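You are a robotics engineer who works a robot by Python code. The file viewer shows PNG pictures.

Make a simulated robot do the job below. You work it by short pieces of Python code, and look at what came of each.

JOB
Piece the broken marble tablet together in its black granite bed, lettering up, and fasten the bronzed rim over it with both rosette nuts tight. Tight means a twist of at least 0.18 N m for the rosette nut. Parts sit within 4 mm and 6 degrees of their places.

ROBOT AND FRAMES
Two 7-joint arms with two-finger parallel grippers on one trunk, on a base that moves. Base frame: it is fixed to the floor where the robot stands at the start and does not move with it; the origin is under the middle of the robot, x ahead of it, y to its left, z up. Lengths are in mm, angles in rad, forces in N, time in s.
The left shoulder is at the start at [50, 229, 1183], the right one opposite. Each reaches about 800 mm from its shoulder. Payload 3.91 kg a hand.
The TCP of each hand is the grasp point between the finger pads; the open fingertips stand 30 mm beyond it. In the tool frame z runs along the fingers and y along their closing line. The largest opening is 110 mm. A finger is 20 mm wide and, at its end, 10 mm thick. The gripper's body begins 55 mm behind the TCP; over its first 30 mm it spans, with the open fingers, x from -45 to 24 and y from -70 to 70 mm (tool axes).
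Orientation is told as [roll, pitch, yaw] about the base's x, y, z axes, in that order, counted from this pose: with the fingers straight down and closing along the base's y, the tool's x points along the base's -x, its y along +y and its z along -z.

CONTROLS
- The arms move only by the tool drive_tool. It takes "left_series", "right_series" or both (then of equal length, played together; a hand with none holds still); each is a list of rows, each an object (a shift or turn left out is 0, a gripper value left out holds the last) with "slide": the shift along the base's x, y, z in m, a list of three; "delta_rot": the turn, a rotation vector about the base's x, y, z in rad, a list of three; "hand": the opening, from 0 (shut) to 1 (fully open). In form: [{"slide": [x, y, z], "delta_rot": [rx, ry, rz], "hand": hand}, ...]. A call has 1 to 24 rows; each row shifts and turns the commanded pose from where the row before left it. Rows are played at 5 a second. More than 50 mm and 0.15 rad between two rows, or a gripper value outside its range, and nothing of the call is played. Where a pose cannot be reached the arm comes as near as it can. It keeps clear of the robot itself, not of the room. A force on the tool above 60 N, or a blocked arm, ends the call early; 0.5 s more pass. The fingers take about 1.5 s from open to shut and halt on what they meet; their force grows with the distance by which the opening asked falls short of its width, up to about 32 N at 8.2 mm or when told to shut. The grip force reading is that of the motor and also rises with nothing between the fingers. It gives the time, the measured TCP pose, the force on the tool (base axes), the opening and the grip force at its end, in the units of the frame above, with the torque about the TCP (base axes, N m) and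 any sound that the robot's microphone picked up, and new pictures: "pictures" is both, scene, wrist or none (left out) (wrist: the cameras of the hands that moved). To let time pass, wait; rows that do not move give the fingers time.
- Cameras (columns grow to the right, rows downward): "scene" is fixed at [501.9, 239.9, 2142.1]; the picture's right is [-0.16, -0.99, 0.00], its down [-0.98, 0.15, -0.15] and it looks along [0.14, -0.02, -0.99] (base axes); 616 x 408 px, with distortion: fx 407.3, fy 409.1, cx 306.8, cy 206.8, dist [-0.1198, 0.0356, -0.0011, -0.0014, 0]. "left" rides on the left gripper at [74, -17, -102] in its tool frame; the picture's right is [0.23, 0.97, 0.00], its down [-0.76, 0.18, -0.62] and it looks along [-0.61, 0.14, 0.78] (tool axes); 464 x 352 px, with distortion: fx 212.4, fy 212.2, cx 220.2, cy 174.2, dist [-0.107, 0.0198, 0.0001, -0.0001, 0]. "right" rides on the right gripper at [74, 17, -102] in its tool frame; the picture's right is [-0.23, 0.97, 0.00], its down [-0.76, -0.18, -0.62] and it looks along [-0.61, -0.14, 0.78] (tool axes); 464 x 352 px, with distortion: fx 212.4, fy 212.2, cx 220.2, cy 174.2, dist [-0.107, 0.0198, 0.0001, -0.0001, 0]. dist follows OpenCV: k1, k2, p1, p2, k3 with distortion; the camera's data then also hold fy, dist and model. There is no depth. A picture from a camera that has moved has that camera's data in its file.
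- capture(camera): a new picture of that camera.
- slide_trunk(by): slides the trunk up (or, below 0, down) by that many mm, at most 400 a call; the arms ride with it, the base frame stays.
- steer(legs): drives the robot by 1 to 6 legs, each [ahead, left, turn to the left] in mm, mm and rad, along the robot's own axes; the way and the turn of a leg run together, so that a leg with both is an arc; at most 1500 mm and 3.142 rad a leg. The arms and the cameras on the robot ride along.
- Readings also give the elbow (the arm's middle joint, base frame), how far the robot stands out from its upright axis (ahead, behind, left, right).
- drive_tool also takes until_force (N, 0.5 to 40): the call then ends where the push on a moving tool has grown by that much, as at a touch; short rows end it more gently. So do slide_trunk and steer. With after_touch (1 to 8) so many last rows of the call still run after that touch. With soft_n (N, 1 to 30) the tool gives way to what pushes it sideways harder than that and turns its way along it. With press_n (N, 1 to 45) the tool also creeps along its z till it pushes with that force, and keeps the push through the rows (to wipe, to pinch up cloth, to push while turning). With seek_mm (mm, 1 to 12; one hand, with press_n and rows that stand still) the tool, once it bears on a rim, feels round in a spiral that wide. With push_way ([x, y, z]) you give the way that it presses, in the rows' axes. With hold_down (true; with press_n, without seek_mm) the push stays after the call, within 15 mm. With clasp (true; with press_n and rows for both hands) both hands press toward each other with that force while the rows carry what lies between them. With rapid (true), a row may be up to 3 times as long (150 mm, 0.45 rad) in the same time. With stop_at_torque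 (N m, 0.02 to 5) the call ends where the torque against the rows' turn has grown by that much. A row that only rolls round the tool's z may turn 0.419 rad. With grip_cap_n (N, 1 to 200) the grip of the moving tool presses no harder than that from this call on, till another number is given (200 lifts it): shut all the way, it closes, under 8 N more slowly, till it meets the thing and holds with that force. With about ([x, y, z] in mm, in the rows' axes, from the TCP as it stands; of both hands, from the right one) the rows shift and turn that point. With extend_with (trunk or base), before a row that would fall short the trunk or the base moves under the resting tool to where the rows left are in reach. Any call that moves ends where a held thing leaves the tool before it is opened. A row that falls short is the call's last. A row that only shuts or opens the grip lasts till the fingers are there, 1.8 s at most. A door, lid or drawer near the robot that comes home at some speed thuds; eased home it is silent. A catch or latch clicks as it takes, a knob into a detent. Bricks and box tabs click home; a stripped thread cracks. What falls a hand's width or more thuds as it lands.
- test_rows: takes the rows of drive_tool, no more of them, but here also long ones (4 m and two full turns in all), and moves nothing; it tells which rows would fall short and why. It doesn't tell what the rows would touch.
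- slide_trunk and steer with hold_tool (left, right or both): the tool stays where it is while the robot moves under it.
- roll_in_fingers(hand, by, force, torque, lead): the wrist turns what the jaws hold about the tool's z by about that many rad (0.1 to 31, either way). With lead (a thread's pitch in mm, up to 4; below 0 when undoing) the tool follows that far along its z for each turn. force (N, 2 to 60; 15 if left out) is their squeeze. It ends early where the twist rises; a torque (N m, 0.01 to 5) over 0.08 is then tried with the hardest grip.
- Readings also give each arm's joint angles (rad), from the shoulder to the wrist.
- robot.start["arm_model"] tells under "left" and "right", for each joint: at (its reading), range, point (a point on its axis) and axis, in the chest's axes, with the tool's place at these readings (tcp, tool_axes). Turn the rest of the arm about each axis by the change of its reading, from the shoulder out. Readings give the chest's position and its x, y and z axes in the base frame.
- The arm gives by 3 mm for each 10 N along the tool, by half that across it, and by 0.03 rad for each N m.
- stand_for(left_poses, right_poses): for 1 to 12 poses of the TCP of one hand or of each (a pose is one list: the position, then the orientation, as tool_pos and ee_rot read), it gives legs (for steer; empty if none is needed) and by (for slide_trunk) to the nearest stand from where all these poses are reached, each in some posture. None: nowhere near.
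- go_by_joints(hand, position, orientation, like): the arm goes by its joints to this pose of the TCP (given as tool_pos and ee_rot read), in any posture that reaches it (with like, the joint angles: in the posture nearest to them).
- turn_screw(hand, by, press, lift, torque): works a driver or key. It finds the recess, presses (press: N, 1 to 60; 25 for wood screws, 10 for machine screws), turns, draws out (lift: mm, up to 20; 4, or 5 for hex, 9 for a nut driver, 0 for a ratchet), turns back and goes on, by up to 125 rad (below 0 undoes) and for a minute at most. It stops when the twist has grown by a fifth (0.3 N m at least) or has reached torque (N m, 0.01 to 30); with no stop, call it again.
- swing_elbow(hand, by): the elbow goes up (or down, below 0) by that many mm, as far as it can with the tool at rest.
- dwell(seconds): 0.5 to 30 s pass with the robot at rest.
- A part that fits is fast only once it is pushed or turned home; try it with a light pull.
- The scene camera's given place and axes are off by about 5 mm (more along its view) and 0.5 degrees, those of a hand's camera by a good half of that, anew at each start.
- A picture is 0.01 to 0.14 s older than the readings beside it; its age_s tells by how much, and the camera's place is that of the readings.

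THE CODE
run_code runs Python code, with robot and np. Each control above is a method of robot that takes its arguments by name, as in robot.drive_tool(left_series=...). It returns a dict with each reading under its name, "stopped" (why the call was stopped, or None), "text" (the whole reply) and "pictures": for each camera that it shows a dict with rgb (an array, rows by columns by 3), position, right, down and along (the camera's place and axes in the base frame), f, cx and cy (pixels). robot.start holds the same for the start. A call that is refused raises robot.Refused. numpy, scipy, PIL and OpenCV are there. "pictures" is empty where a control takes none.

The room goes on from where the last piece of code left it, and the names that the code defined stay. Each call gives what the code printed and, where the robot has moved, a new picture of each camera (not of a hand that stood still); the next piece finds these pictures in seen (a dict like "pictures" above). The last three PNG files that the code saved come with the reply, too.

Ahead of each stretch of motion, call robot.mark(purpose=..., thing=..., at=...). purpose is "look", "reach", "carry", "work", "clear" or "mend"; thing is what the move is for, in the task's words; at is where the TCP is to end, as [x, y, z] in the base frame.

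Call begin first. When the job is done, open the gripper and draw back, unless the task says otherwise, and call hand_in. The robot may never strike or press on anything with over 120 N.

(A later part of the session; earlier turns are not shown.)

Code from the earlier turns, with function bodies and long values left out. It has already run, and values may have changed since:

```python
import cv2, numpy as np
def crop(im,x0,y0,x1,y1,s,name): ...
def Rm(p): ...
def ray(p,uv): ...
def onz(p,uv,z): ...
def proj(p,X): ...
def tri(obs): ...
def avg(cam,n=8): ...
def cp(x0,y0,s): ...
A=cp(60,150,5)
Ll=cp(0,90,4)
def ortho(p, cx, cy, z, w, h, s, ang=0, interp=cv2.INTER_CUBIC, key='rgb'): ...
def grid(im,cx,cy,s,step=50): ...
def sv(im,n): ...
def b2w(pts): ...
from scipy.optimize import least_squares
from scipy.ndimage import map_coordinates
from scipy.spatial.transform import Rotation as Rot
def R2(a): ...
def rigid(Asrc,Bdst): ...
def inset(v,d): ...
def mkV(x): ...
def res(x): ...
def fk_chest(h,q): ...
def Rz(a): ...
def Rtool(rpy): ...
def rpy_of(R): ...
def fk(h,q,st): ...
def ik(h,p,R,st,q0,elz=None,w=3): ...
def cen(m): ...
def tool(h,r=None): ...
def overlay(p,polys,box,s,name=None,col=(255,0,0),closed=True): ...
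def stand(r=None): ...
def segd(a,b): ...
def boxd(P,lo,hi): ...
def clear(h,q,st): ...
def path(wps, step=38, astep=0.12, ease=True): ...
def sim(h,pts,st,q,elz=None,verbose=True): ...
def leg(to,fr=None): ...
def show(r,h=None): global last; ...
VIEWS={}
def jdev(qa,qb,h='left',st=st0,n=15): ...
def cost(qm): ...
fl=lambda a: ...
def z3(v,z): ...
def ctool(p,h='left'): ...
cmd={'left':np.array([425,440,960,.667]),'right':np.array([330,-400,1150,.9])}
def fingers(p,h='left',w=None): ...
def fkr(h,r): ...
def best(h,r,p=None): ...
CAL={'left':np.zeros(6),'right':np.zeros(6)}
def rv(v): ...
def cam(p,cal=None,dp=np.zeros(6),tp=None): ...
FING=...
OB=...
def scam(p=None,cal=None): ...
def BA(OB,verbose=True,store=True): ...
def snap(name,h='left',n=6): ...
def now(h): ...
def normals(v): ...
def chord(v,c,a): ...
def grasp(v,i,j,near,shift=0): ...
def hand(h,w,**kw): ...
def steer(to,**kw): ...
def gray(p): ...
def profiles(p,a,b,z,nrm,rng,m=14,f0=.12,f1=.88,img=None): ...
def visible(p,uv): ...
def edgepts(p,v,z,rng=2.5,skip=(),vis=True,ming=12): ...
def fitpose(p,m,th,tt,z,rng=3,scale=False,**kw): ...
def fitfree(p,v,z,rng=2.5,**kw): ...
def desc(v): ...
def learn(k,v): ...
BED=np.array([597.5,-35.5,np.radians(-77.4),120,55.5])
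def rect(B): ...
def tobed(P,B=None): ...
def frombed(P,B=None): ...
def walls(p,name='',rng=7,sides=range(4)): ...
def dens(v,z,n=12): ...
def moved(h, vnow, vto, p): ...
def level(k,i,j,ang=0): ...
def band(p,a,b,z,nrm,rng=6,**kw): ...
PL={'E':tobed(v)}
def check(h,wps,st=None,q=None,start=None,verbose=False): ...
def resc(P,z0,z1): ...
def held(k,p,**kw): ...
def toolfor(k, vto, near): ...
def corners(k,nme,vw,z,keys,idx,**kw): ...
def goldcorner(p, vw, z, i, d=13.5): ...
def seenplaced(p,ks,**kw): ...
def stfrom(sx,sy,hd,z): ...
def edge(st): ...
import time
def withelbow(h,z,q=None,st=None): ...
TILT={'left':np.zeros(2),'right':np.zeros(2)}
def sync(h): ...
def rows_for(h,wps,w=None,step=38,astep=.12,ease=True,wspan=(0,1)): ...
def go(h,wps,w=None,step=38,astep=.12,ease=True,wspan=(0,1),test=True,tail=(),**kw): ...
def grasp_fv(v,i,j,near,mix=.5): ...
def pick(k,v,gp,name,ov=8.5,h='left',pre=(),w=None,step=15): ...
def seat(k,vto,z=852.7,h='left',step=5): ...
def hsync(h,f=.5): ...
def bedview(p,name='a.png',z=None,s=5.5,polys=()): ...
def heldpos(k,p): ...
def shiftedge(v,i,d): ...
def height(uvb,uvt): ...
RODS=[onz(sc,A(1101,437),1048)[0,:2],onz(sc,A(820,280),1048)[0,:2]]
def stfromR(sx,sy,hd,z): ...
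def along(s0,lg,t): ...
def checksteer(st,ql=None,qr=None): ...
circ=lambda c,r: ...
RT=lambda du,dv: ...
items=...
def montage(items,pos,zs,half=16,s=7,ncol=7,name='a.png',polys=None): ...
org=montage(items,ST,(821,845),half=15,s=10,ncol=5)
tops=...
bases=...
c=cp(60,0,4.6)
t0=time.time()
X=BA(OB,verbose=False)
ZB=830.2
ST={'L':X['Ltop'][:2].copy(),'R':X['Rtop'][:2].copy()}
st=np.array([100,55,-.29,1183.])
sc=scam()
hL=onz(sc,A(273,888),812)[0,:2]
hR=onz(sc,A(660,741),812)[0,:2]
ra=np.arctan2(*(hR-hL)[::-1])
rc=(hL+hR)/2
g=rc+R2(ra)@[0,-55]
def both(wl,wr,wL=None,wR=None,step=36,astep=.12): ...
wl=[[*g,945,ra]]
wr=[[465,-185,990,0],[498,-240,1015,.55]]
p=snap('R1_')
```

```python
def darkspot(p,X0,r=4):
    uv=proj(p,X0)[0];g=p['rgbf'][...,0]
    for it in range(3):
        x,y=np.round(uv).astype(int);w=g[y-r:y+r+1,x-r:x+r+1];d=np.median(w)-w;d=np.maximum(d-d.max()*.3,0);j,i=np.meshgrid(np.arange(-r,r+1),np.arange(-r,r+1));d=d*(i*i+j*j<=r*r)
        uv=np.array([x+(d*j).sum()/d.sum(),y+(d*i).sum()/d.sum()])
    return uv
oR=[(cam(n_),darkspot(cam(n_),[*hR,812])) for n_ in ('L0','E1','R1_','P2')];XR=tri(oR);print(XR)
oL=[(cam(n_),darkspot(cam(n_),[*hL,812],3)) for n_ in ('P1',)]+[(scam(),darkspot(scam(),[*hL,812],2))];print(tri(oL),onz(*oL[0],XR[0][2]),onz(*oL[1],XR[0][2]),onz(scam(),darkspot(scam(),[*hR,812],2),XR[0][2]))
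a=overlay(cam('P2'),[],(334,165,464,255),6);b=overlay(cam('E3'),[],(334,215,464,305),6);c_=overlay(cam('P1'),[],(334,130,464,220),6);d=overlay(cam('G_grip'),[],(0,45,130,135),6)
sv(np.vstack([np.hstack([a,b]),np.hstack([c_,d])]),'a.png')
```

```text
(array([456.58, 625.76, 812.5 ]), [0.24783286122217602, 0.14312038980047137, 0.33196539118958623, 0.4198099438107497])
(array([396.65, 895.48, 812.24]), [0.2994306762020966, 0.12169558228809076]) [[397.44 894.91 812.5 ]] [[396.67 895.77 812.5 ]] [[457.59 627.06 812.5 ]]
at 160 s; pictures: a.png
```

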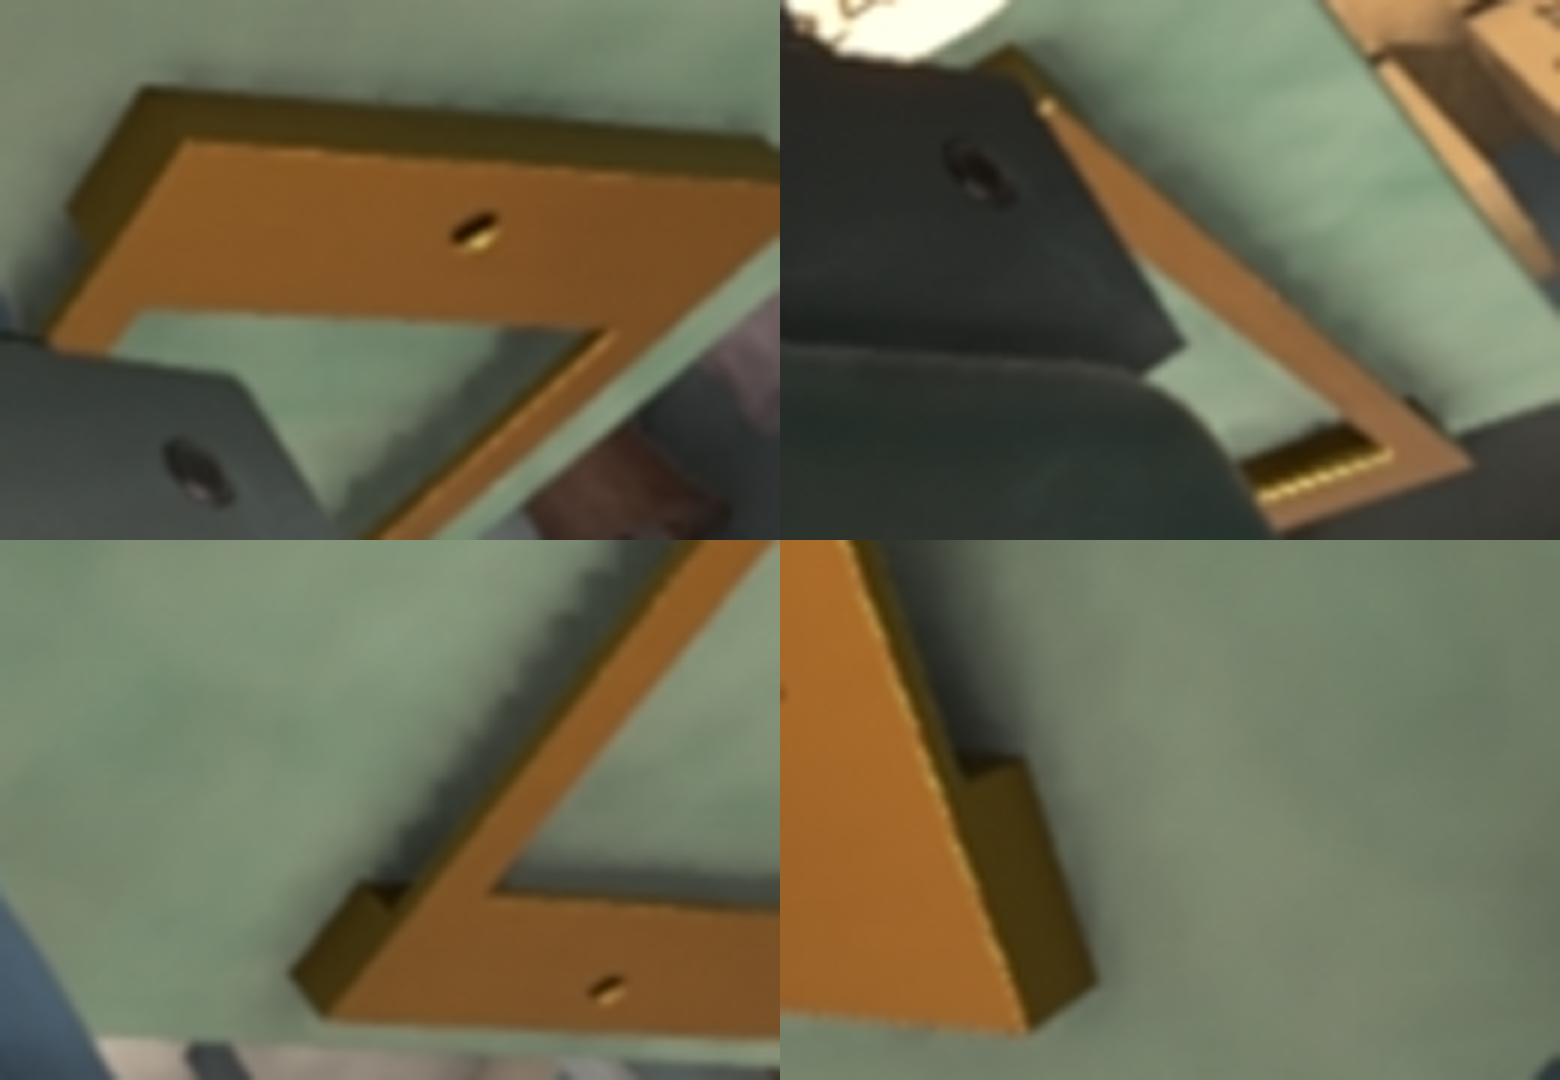

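```python
a=cp(334,165,6);b=cp(334,215,6);c_=cp(334,130,6);d=cp(0,45,6);e=cp(60,0,4.6)
RO=[('P2','o',1,1,a(184,139)),('P2','h',1,0,a(475,232)),('P2','w',1,1,a(137,309)),('P2','w',1,-1,a(622,330)),('P1','o',-1,1,c_(326,477)),('P1','w',-1,1,c_(490,353)),('P1','h',-1,0,c_(608,450)),
 ('G_grip','o',1,1,d(250,493)),('G_grip','b',1,1,d(320,441)),('P2','b',1,1,a(145,87)),('R1_','o',1,-1,e(610,877)),('R1_','w',1,-1,e(672,797)),('R1_','h',1,0,e(804,879)),('R1_','w',-1,1,e(1377,19)),
 ('L0','o',1,-1,Ll(707,238)),('L0','o',-1,-1,Ll(1334,244)),('L0','h',1,0,Ll(746,340)),('L0','w',1,1,Ll(797,409)),('E1','h',1,0,oR[1][1])]
vs=sorted({o_[0] for o_ in RO})
def rimpt(x,t,su,sv_):
    l={'o':x[4:6],'b':x[4:6],'w':x[6:8],'h':[x[8],0]}[t]*np.array([su,sv_]);return np.r_[x[:2]+R2(x[2])@l,x[3]-(x[9] if t=='b' else 0)]
def f(x):
    dp=x[10:].reshape(-1,6);cs={v_:cam(v_,None,d_) for v_,d_ in zip(vs,dp)}
    return np.concatenate([(proj(cs[v_],rimpt(x,t,su,sv_))[0]-uv)/.3 for v_,t,su,sv_,uv in RO]+[dp[:,:3].ravel()/.5,dp[:,3:].ravel()/1.3])
s=least_squares(f,np.r_[rc,ra,812.3,152,62,113,48,137.3,14,np.zeros(6*len(vs))],loss='soft_l1');RIM=s.x[:10];print(RIM,np.degrees(RIM[2]),np.sqrt(np.diag(np.linalg.inv(s.jac.T@s.jac)))[:10],np.abs(s.fun).max())
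g=RIM[:2]+R2(RIM[2])@[0,-(RIM[5]+RIM[7])/2];ra=RIM[2];zg=RIM[3]+30-5
hsync('left',.7)
go('left',[[*g,865,ra],[*g,zg,ra]],step=24,w=36);p=snap('R2_')
def rimpolys(x): 
    return [dens([rimpt(x,t,a_,b_) for a_,b_ in ((1,1),(1,-1),(-1,-1),(-1,1))],x[3],30) for t in 'ow']
overlay(p,rimpolys(RIM),(100,0,464,260),4.3,'a.png');
```

```text
[426.85 760.07  -1.35 812.35 151.09  62.73 114.21  49.67 137.76  13.11] -77.34425458975099 [0.4  0.35 0.   0.4  0.36 0.28 0.32 0.43 0.39 0.4 ] 5.151637466184033
t 161.9 stopped None stand [  97.8    56.4    -0.26 1184.  ]
left [371.6, 749.0, 837.5] [0.0, 0.0, -1.345] F [0.5, -0.1, -0.7] T [-0.02, 0.01, -0.01] w 36.4 g 0.1
   q [1.737, 2.042, -2.162, 1.148, 1.689, -1.138, -1.981] elbow [162.3, 572.4, 1150.5] (350, 'up', 'rod')
   rows 7 cmd [372.02 747.75 837.35  -1.35] est [371.53 748.09 837.77] [    0.25    -0.07 -1347.06]
at 162 s; pictures: scene, left, a.png
```

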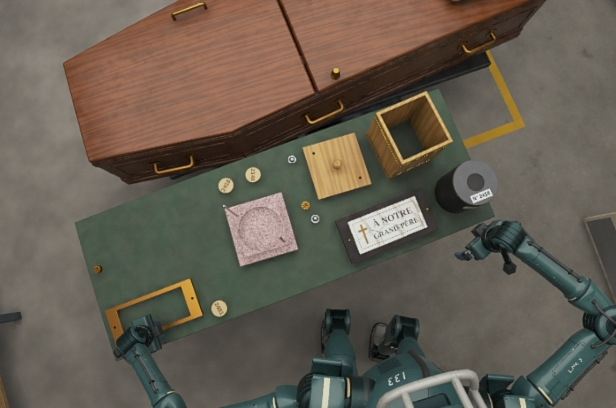

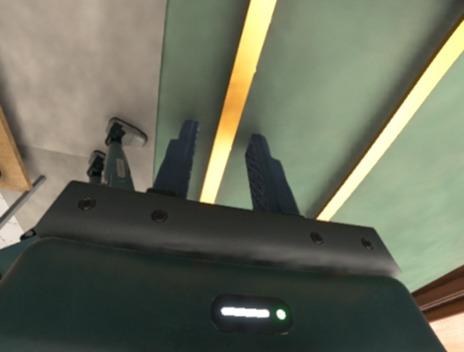

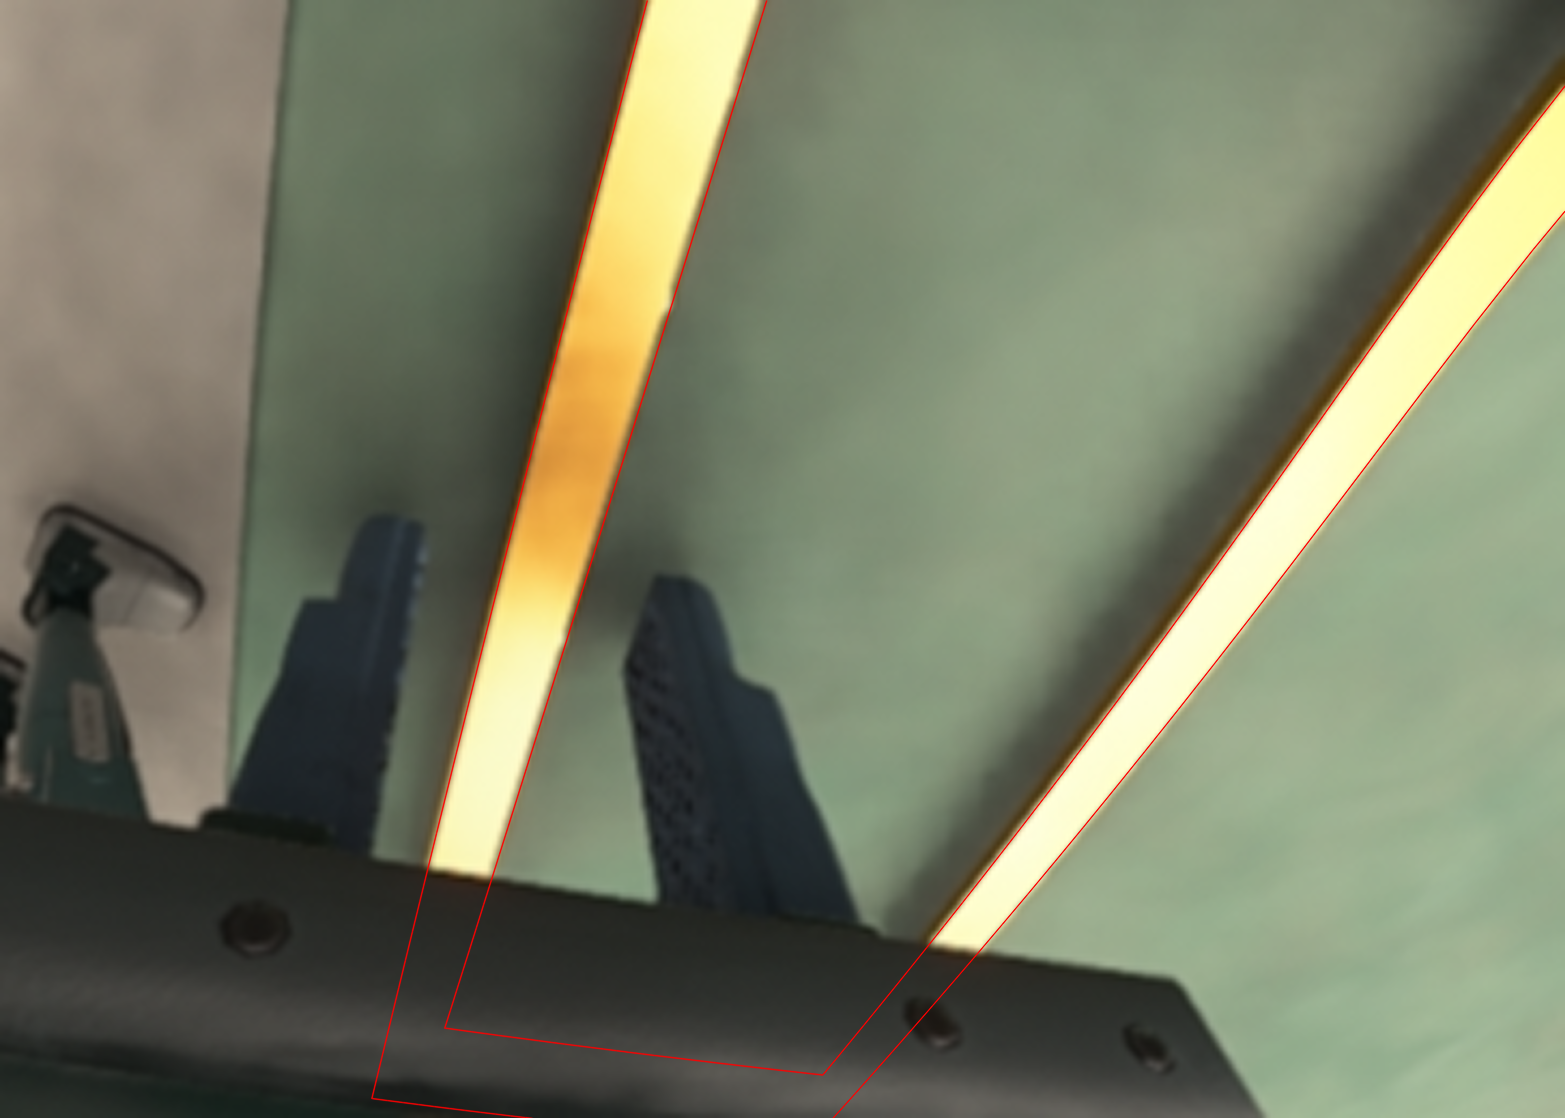

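```python
def rimedges(p,T,rng=2.5,dark=False):
    # T: 3x4 rim pose in the world; gives (u, v nominal, pixel) of the four long top edges
    g_=p['rgbf'][...,0];out=[];s_=np.arange(-rng,rng+.01,.1)
    for v0,sg in ((-RIM[5],-1),(-RIM[7],1),(RIM[7],-1),(RIM[5],1)):
        for u in np.arange(-105,100,4.):
            uv=proj(p,np.c_[np.full(len(s_),u),v0+sg*s_,0*s_]@T[:,:3].T+T[:,3])
            if uv.min()<2 or uv[:,0].max()>461 or not visible(p,uv[len(s_)//2]):continue
            d=-np.gradient(map_coordinates(g_,uv[:,::-1].T,order=3,prefilter=False));k=d.argmax()
            if k<3 or k>len(s_)-4 or d[k]<1.5:continue
            w=np.maximum(d-d[k]*.5,0);out.append((u,v0,*np.average(uv,0,w)))
    return np.array(out)
def rimT(x): return np.c_[Rz(x[2]),[x[0],x[1],x[3]]]
def rimv(p,T,E):
    d=ray(p,E[:,2:]);n=T[:,2];P=p['position']+d*((T[:,3]-p['position'])@n/(d@n))[:,None];return (P-T[:,3])@T[:,:3]
def rimfit(p,T0,free=(0,1),rng=2.5,bias=None):
    piv=np.array([0,-56,0])
    def mk(x):
        y=np.zeros(5);y[list(free)]=x;R=rv([y[2]/1000,y[3]/1000,y[1]/1000]);return np.c_[T0[:,:3]@R,T0[:,3]+T0[:,:3]@(piv-R@piv+[0,y[0],y[4]])]
    x=np.zeros(len(free))
    for it in range(2):
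        E=rimedges(p,mk(x),rng if it==0 else 2);b_=np.array([bias.get(round(v0,1),0) for v0 in E[:,1]]) if bias else 0
        s=least_squares(lambda x:rimv(p,mk(x),E)[:,1]-E[:,1]-b_,x,loss='cauchy',f_scale=.3);x=s.x
    r={round(v0,1):round(float(np.median(s.fun[E[:,1]==v0])),2) for v0 in np.unique(E[:,1])};print('rim fit',x,list(r.values()),len(E));return mk(x),r
T_,_=rimfit(p,rimT(RIM))
hand('left',0);p=snap('R3_');T_,RB=rimfit(p,rimT(RIM))
t,R=p['tp'];t2,R2_=cam('R2_')['tp'];RH=np.c_[R.T@T_[:,:3],R.T@(T_[:,3]-t)];print(RH)
def rimnow(p):
    t,R=p['tp'];return np.c_[R@RH[:,:3],R@RH[:,3]+t]
robot.mark(purpose='carry',thing='bronzed rim',at=[542,-50,862])
go('left',[cmd['left']+[2,-4,16,0]],step=8);p=snap('R4_');rimfit(p,rimnow(p),(0,1,2,3),4,RB)
overlay(p,[],(100,0,464,260),4.3,'a.png');
```

```text
rim fit [-0.22 -1.64] [0.21, -0.44, -0.17, 0.51] 142
t 162.7 stopped None stand [  97.8    56.4    -0.26 1184.  ]
left [371.6, 748.8, 837.4] [0.0, 0.0, -1.347] F [0.2, -1.3, 0.2] T [0.05, -0.02, 0.01] w 13.0 g 31.9
   q [1.737, 2.044, -2.162, 1.15, 1.689, -1.136, -1.979] elbow [162.3, 572.4, 1150.5] (350, 'up', 'rod')
rim fit [-0.48 -1.95] [0.31, -0.45, -0.13, 0.61] 115
[[-1.   -0.   -0.   -0.52]
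 [-0.    1.    0.   56.26]
 [ 0.    0.   -1.   25.31]]
t 163.8 stopped None stand [  98.     56.7    -0.26 1184.  ]
left [374.2, 744.8, 853.9] [-0.006, 0.001, -1.349] F [1.0, 0.0, -4.0] T [-0.05, 0.18, -0.01] w 12.9 g 32.2
   q [1.688, 2.058, -2.08, 1.197, 1.669, -1.178, -1.95] elbow [158.3, 573.0, 1160.2] (350, 'up', 'rod')
   rows 4 cmd [374.02 743.75 853.35  -1.35] est [374.05 744.15 854.29] [   -5.42     0.25 -1349.06]
rim fit [  0.14   4.46 -37.36  -0.5 ] [0.06, -0.06, 0.02, -0.03] 120
at 164 s; pictures: scene, left, a.png
```

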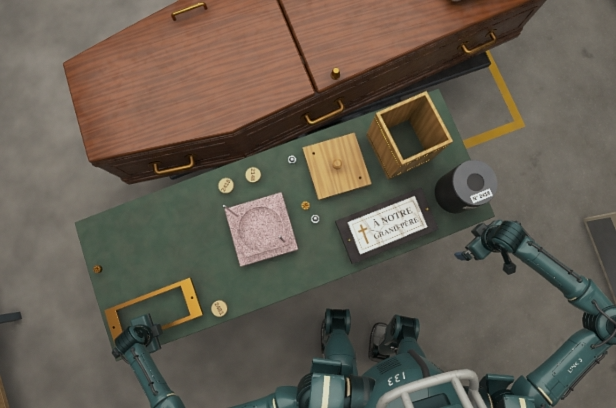

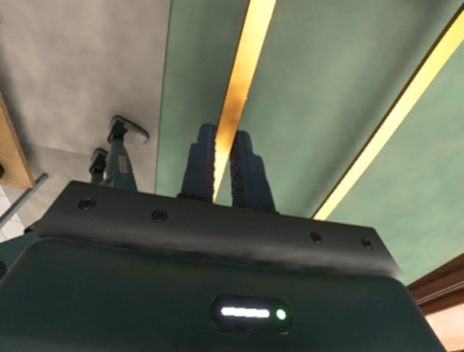

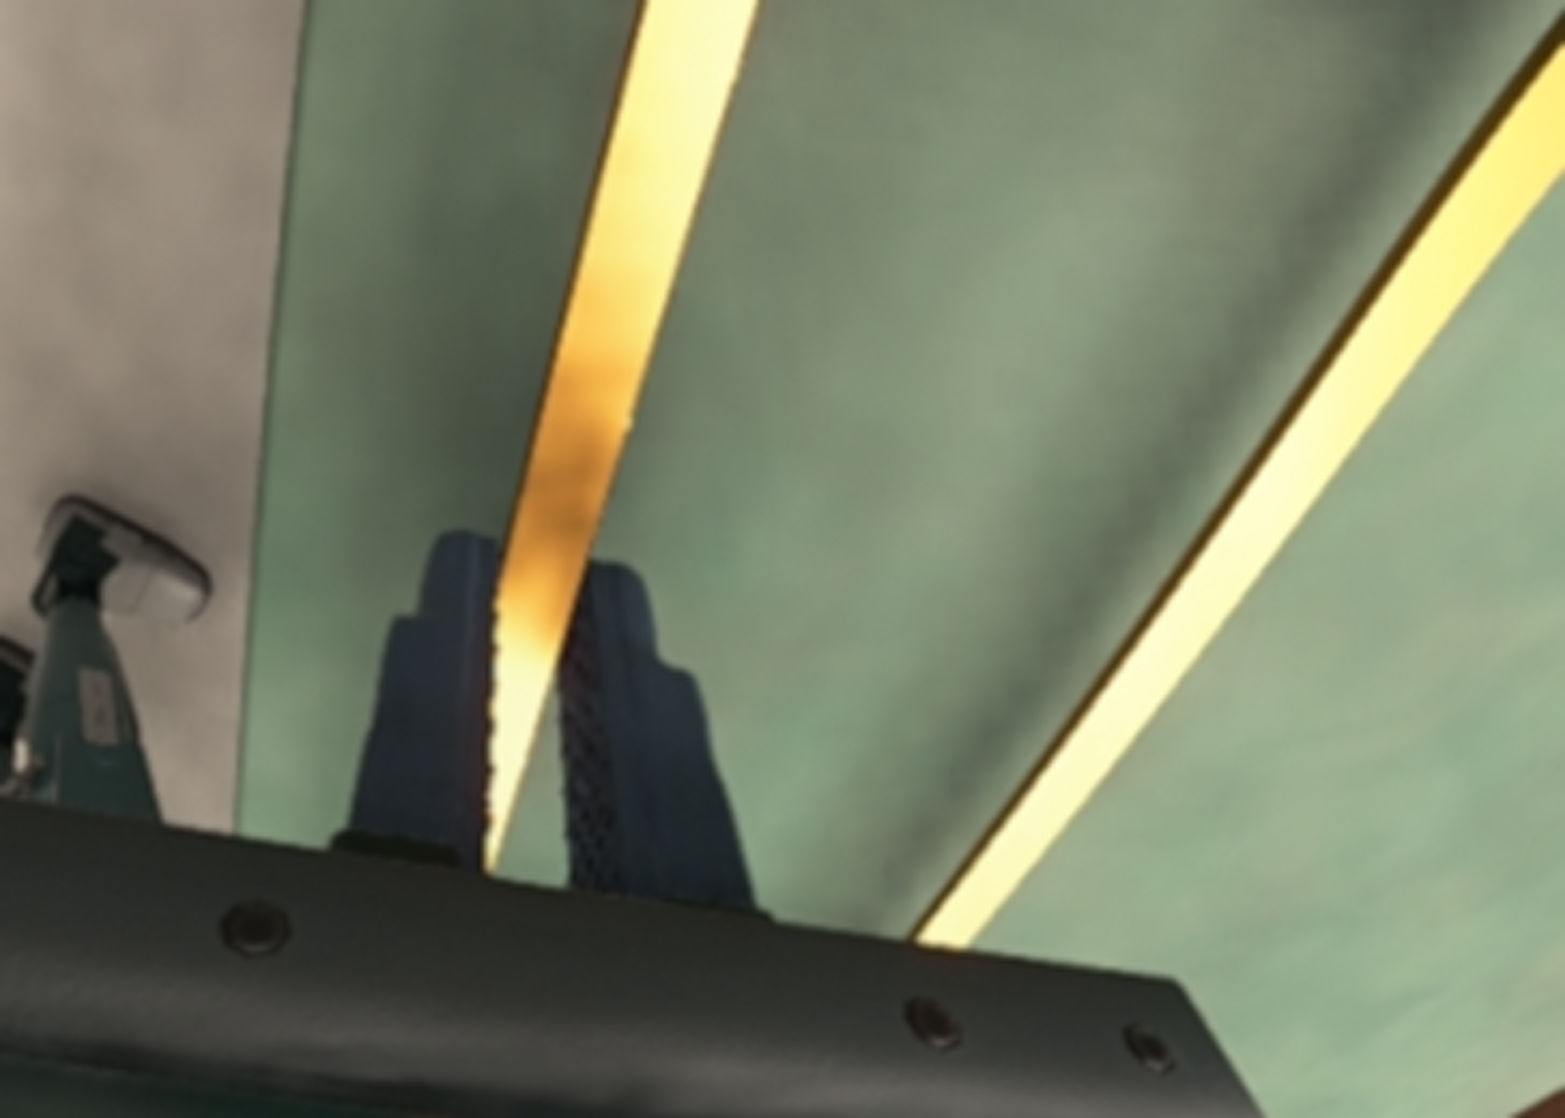

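```python
show(robot.dwell(seconds=1.5),'left');p=snap('R5_');T_,_=rimfit(p,rimnow(p),(0,1,2,3),4,RB)
```

```text
t 165.3 stopped None stand [  98.     56.8    -0.26 1184.  ]
left [374.1, 744.8, 853.5] [-0.006, -0.001, -1.349] F [-0.9, 0.1, -2.6] T [-0.06, 0.18, 0.0] w 12.9 g 32.2
   q [1.689, 2.058, -2.082, 1.196, 1.67, -1.178, -1.95] elbow [158.3, 573.0, 1160.2] (350, 'up', 'rod')
rim fit [  0.15   4.6  -37.86  -0.6 ] [0.05, -0.07, 0.04, -0.03] 120
at 165 s; pictures: scene
```

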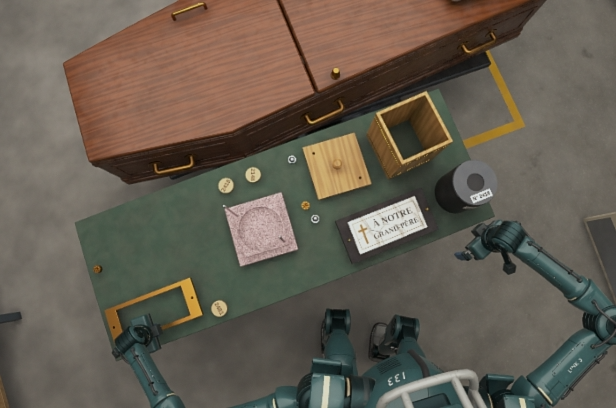

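```python
t,R=p['tp'];RH=np.c_[R.T@T_[:,:3],R.T@(T_[:,3]-t)]
hsync('left');e=Rot.from_matrix(Rz(np.arctan2(T_[1,0],T_[0,0]))@T_[:,:3].T).as_rotvec();TILT['left']=e[:2];print(e)
sa=np.arctan2(*(ST['R']-ST['L'])[::-1]);sc_=(ST['L']+ST['R'])/2;yw=cmd['left'][3]+sa-np.arctan2(T_[1,0],T_[0,0]);print(np.degrees(sa),tobed(cmd['left']),tobed(RODS[0]))
wps=[[*frombed([-730,-62]),878,yw],[*frombed([-540,-82]),888,yw],[*frombed([-330,-83]),903,yw],[*frombed([-160,-80]),903,yw],[*(sc_+R2(sa)@[0,-57]),896,yw]]
cl,_=check('left',wps);assert cl>28
go('left',wps,step=38);p=snap('R6_');pr=snap('Rr2','right')
T_=rimnow(p)
def rimpolysT(T): return [dens(np.array([[a,b],[a,-b],[-a,-b],[-a,b]]),0,30)@T[:,:3].T+T[:,3] for a,b in (RIM[4:6],RIM[6:8])]
def holes(T,z=0): return np.array([[-137.5,0,z],[137.5,0,z]])@T[:,:3].T+T[:,3]
print(tobed(holes(T_,-13.5)),holes(T_,-13.5)[:,2])
overlay(p,rimpolysT(T_),(100,0,464,260),4.3,'a.png');overlay(pr,rimpolysT(T_)+[holes(T_)[1:]],(200,100,330,215),10,'b.png');
```

```text
[ 0.01 -0.04  0.  ]
-77.22015457881083 [-811.36  -47.6 ] [-333.8    68.68]
worst (77, 'hand', 'rod', array([434.9, 306.5, 901.9,  -1.3])) ikerr 0.1 margin 0.08 end q [ 1.5   0.25 -1.78  1.52  1.51 -1.34  0.2 ] elbow [ 514.32  241.04 1156.72]
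t 170.5 stopped None stand [  98.7    56.4    -0.26 1185.5 ]
left [541.7, -49.8, 894.9] [0.037, 0.003, -1.354] F [0.2, -0.3, -2.2] T [-0.05, 0.19, -0.04] w 12.9 g 32.3
   q [1.499, 0.244, -1.796, 1.534, 1.471, -1.335, 0.225] elbow [513.6, 240.0, 1157.9] (88, 'up', 'rod')
   rows 24 cmd [541.64 -49.99 896.    -1.35] est [542.12 -50.25 895.05] [   37.47     1.53 -1353.93]
[[-136.7     1.07]
 [ 138.3     0.19]] [856.4  856.08]
at 170 s; pictures: scene, left, a.png, b.png
```

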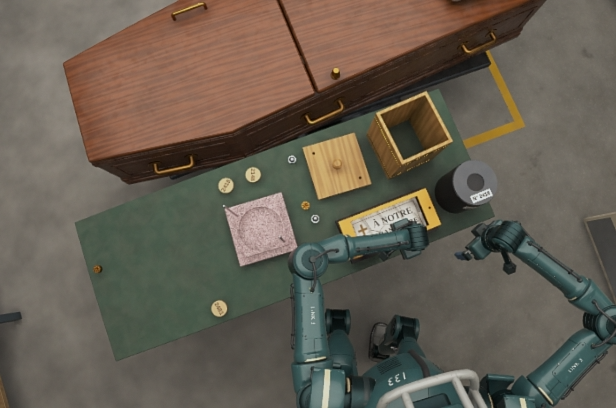

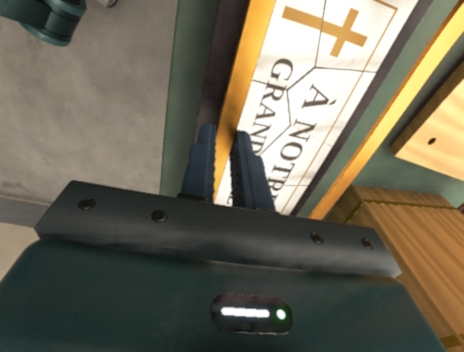

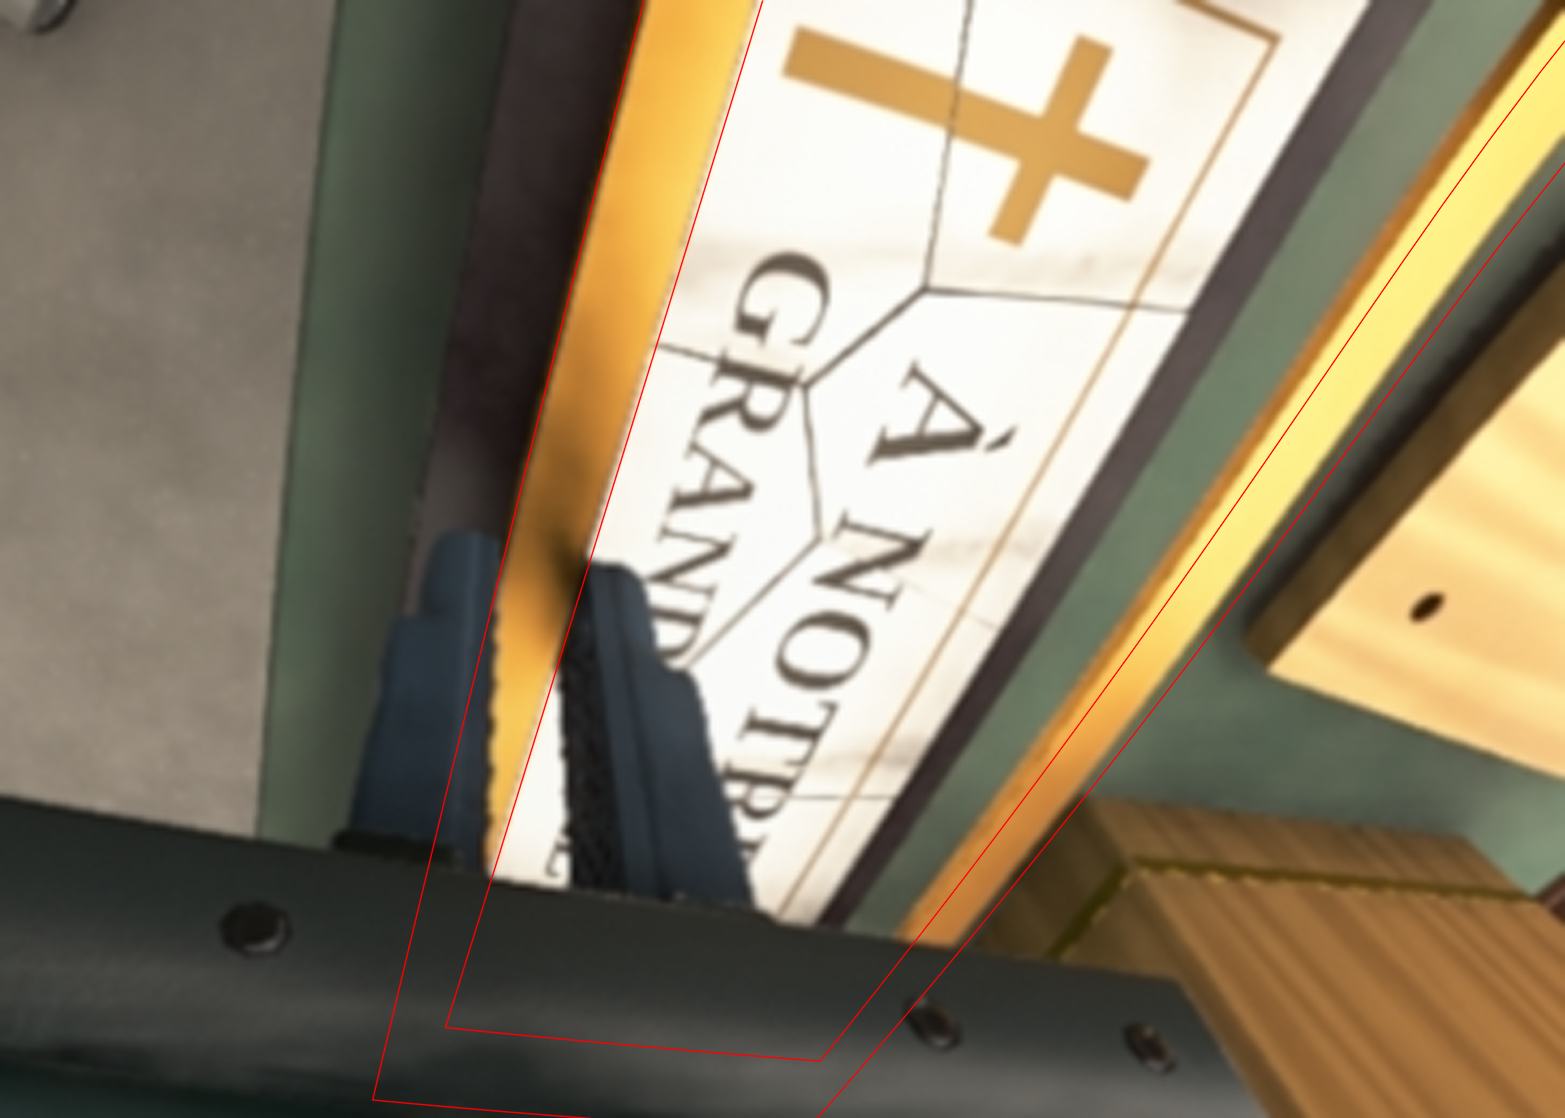

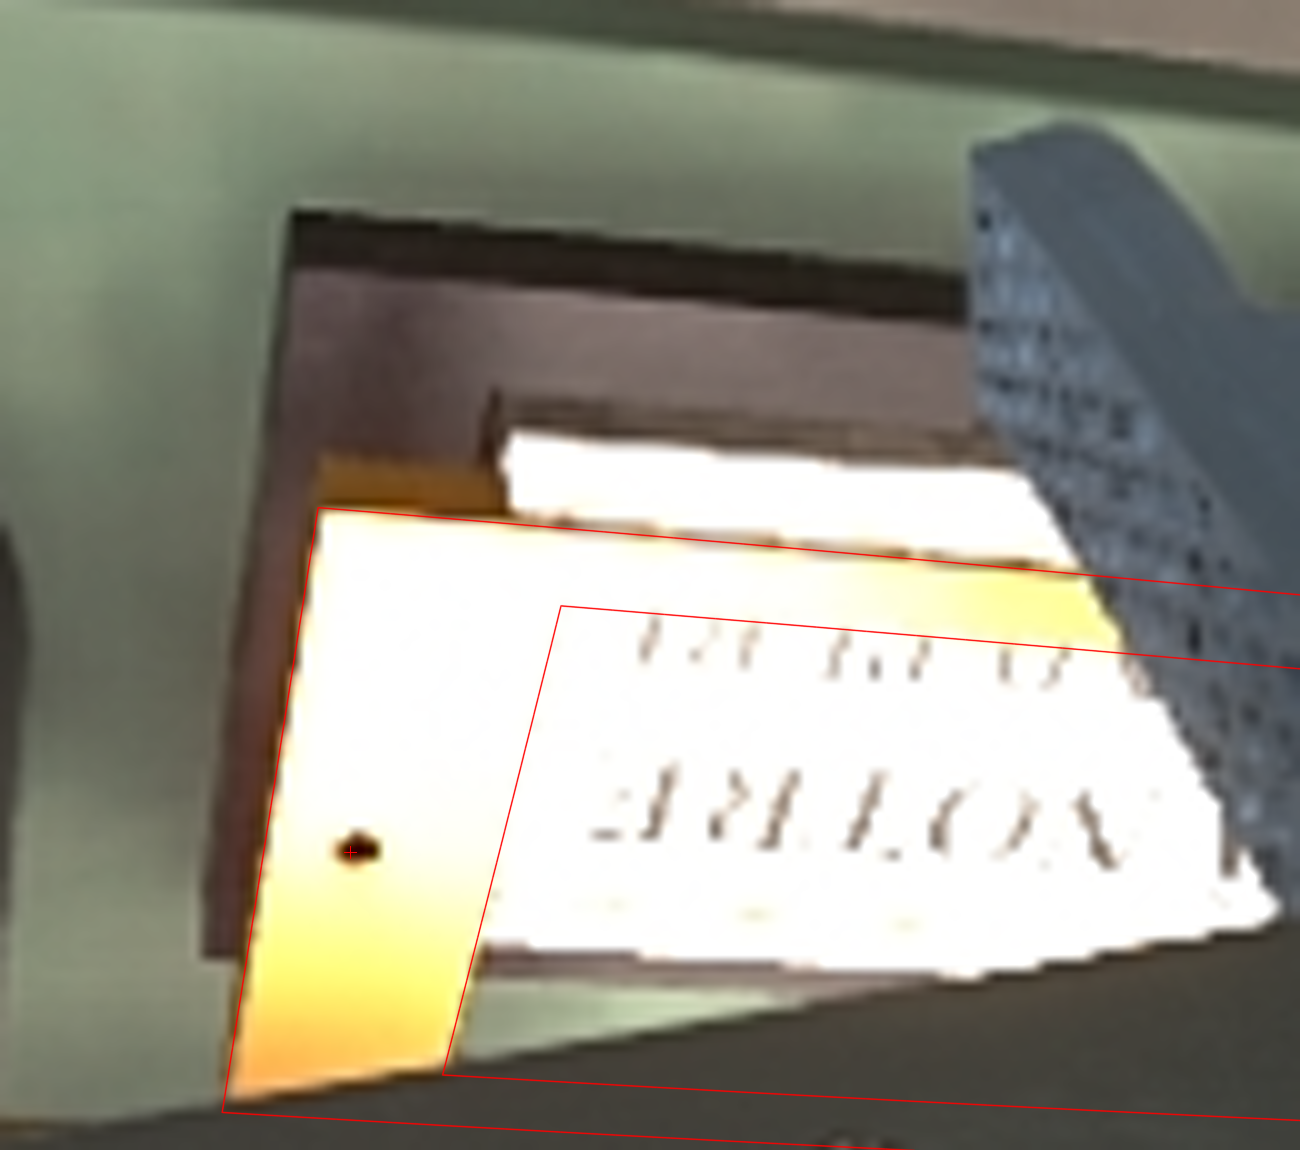

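```python
def tilted(T,a):
    piv=np.array([0,-56,0]);R=rv([a,0,0]);return np.c_[T[:,:3]@R,T[:,3]+T[:,:3]@(piv-R@piv)]
def rimedges(p,T,rng=2.5):
    out=[];s_=np.arange(-rng,rng+.01,.1)
    for v0,sg in ((-RIM[5],-1),(-RIM[7],1),(RIM[7],-1),(RIM[5],1)):
        g_=p['rgbf'][...,0] if abs(v0)>55 else (-p['rgbf'][...,2] if v0<0 else p['rgbf'][...,1])
        for u in np.arange(-105,100,4.):
            uv=proj(p,np.c_[np.full(len(s_),u),v0+sg*s_,0*s_]@T[:,:3].T+T[:,3])
            if uv.min()<2 or uv[:,0].max()>461 or not visible(p,uv[len(s_)//2]):continue
            d=-np.gradient(map_coordinates(g_,uv[:,::-1].T,order=3,prefilter=False));k=d.argmax()
            if k<3 or k>len(s_)-4 or d[k]<1.5:continue
            w=np.maximum(d-d[k]*.5,0);out.append((u,v0,*np.average(uv,0,w)))
    return np.array(out)
def rimstate(p,a=0):
    global RH
    T,_=rimfit(p,tilted(rimnow(p),a),(0,1,2,3),2.5,RB);t,R=p['tp'];RH=np.c_[R.T@T[:,:3],R.T@(T[:,3]-t)]
    e=Rot.from_matrix(Rz(sa)@T[:,:3].T).as_rotvec();H=holes(T,-13.5)
    print('rot needed',e*1000,'hole bottoms - studs (bed axes)',(H[:,:2]-[ST['L'],ST['R']])@R2(sa),H[:,2]);return T,e
T_,e=rimstate(p,-.035)
def goldlines(p):
    img=p['rgbf'][...,2]
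    for v0,u0,u1 in ((43.2,-100,40),):
        Q=[]
        for c,s,g,uv in profiles(p,frombed([u0,v0]),frombed([u1,v0]),ZB,R2(BED[2])@[0,1],4,m=30,f0=0,f1=1,img=img):
            if not visible(p,uv):continue
            dd=np.interp(s,[s[0],s[-1]],[g[0],g[-1]])-g;w=np.maximum(dd-dd.max()*.4,0);Q.append(tobed(c)+[0,np.average(s,weights=w)])
        Q=np.array(Q);print('gold line v, slope',least_squares(lambda x:Q[:,1]-x[0]-x[1]*Q[:,0]/1000,[43,0],loss='cauchy',f_scale=.2).x)
goldlines(p);goldlines(cam('O6'));goldlines(cam('P6'))
hp=darkspot(pr,holes(T_)[1]);print('hole in right cam',(onz(pr,hp,holes(T_)[1,2])[0,:2]-ST['R'])@R2(sa))
a=overlay(cam('Rr1'),[[[*ST['R'],842.7]],[[*ST['R'],820.5]]],(220,155,250,195),20);b=overlay(pr,[holes(T_)[1:]],(220,155,250,195),20);sv(np.hstack([a,b]),'a.png')
print(cam('Rr1')['position'],pr['position'])
```

```text
rim fit [-0.01 -0.52  8.59 -0.98] [-0.03, 0.01, 0.16, -0.07] 109
rot needed [  5.87 -27.05   6.84] hole bottoms - studs (bed axes) [[ 0.57  1.3 ]
 [ 1.35 -0.58]] [854.79 854.75]
gold line v, slope [43.49  3.43]
gold line v, slope [43.27 -1.24]
gold line v, slope [44.03  2.14]
hole in right cam [-0.24  0.3 ]
[ 424.38 -265.59 1117.5 ] [ 424.88 -265.25 1117.64]
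at 170 s; pictures: a.png
```

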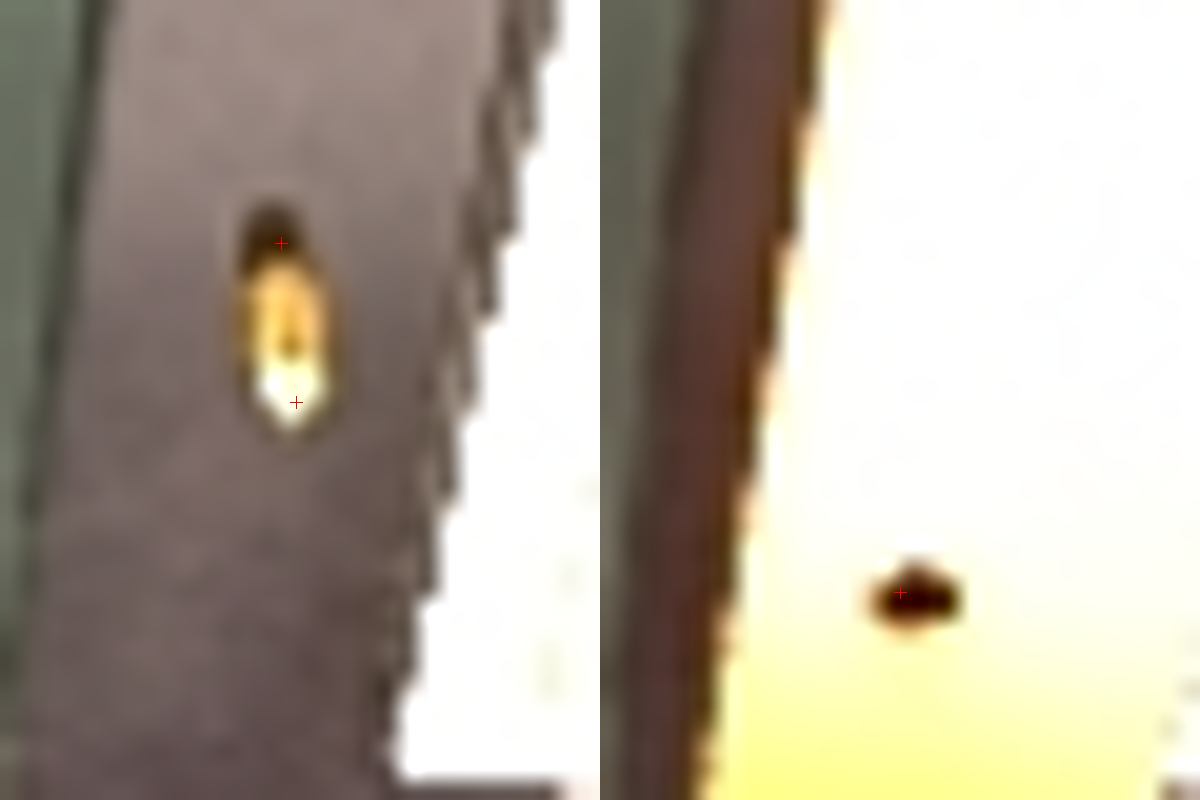

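```python
def nudge(h,d,rot=(0,0,0),piv=None,n=3,**kw):
    t,R=now(h);d=np.array(d,float);rot=np.array(rot,float)
    if piv is not None:d=d+(rv(rot)@(t-piv)+piv-t)
    w=np.minimum(1,np.minimum(np.arange(n)+.8,n-np.arange(n)-.2)/1.8);w/=w.sum()
    r=show(robot.drive_tool(**{h+'_series':[dict(slide=fl(d*a/1000),delta_rot=fl(rot*a)) for a in w]},**kw),h);cmd[h]+=[*d,rot[2]]
    tail=r['text'].split('chest axes')[1].split('\n')[1:]
    if tail:print(tail)
    return r
Hc=holes(T_,-13.5).mean(0)
nudge('left',[*(R2(sa)@[-.1,-.6]),845-Hc[2]],[e[0],e[1],.0075],Hc,4)
def rimlook(n_):
    p=snap(n_);T,e=rimstate(p);goldlines(p);pr=snap('Rr'+n_,'right');pr=cam(VIEWS['Rr'+n_],tp=VIEWS['Rr1']['tp'])
    hp=darkspot(pr,holes(T)[1]);print('hole in right cam',(onz(pr,hp,holes(T)[1,2])[0,:2]-ST['R'])@R2(sa)-[.55,-.9])
    overlay(pr,[],(200,100,330,215),8,'b.png');return p,T,e
p,T_,e=rimlook('R7_')
```

```text
t 171.6 stopped None stand [  98.6    56.5    -0.26 1185.5 ]
left [540.6, -49.6, 884.4] [0.064, 0.005, -1.347] F [0.0, 0.1, -3.1] T [-0.05, 0.2, 0.03] w 12.9 g 31.8
   q [1.489, 0.232, -1.815, 1.538, 1.433, -1.326, 0.262] elbow [513.4, 233.7, 1156.1] (87, 'up', 'rod')
rim fit [ 0.73 11.18 -5.4   8.61] [-0.26, 0.07, 0.08, -0.06] 111
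rot needed [-10.49  -8.13 -12.6 ] hole bottoms - studs (bed axes) [[-0.94 -1.03]
 [-0.2   2.43]] [847.63 844.31]
gold line v, slope [44.59  4.43]
hole in right cam [-1.45  0.36]
at 172 s; pictures: scene, left, b.png
```

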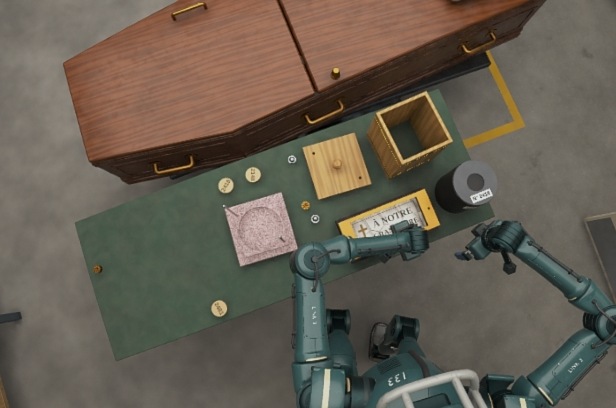

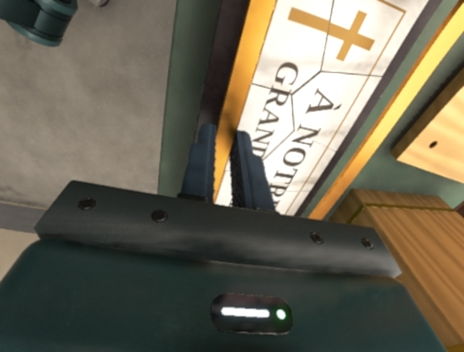

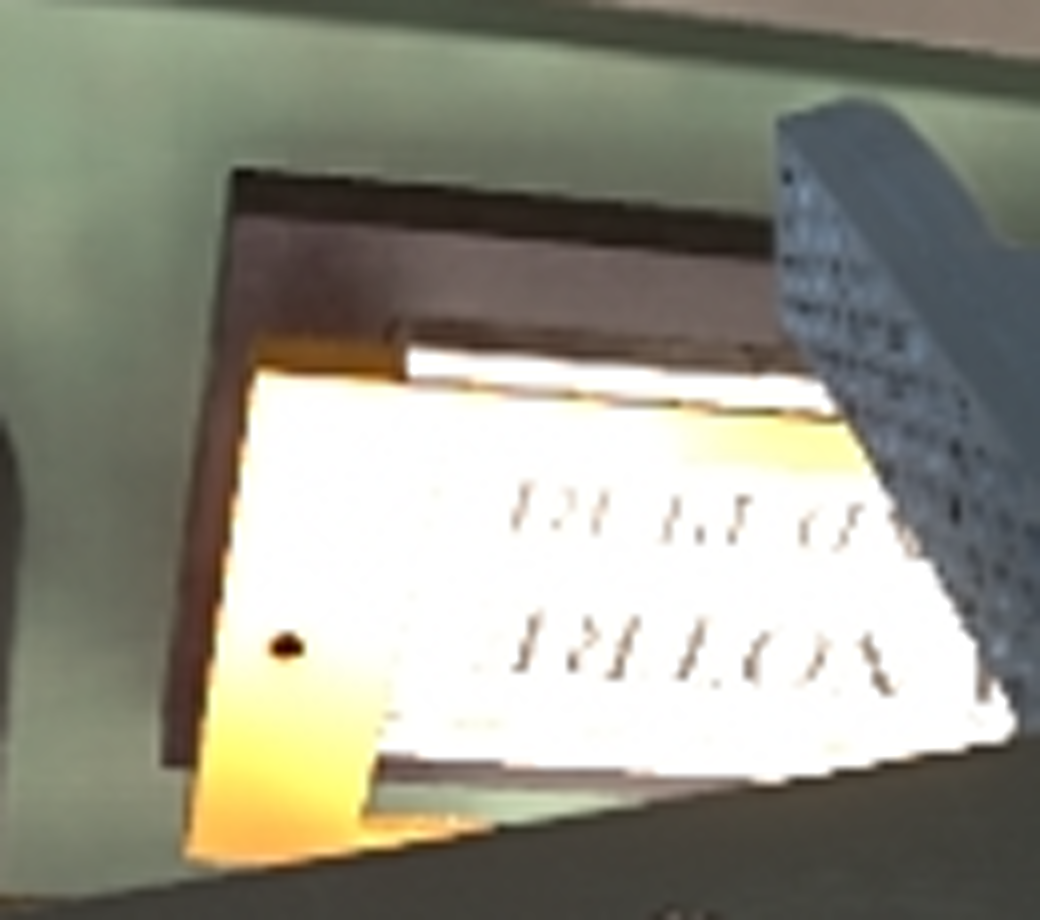

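```python
for n_ in ('R3_','R5_','R6_','R7_'):
    q_=cam(n_);t,R=q_['tp'];T0=np.c_[R@np.diag([-1,1,-1.]),R@np.array([-.5,56.26,25.3])+t];a={'R3_':0,'R5_':-.038,'R6_':-.064,'R7_':-.066}[n_];T0=tilted(T0,a)
    E=rimedges(q_,T0,2.5);d=rimv(q_,T0,E);s_=n_
    for v0 in np.unique(E[:,1]):
        m=E[:,1]==v0;x=least_squares(lambda x:d[m,1]-v0-x[0]-x[1]*d[m,0]/1000,[0,0],loss='cauchy',f_scale=.2);s_+='  | %d %.2f %.1f (%.2f)'%(m.sum(),*x.x,np.std(x.fun))
    print(s_)
a=overlay(cam('R6_'),[],(190,0,330,215),5);b=overlay(cam('R7_'),[],(190,0,330,215),5);sv(np.hstack([a,b]),'a.png')
s7=avg('scene',10);s7=scam(s7);H=holes(T_);print('scene hole R',(onz(s7,darkspot(s7,H[1],2),859)[0,:2]-ST['R'])@R2(sa))
```

```text
R3_  | 16 0.37 -3.5 (0.04)  | 10 -0.31 -19.8 (0.21)  | 39 -0.07 -3.9 (0.05)  | 36 0.64 -1.8 (0.10)
R5_  | 16 0.59 1.5 (0.04)  | 7 0.20 -10.1 (0.26)  | 41 0.05 -0.6 (0.04)  | 38 0.73 1.1 (0.09)
R6_  | 16 0.15 -5.2 (0.07)  | 24 -0.29 -0.5 (0.07)  | 29 0.24 3.5 (0.07)  | 40 0.61 3.1 (0.07)
R7_  | 16 0.19 -4.8 (0.08)  | 24 0.59 4.0 (0.21)  | 29 0.48 4.2 (0.08)  | 40 0.85 2.3 (0.09)
scene hole R [-1.31  0.69]
at 172 s; pictures: a.png
```

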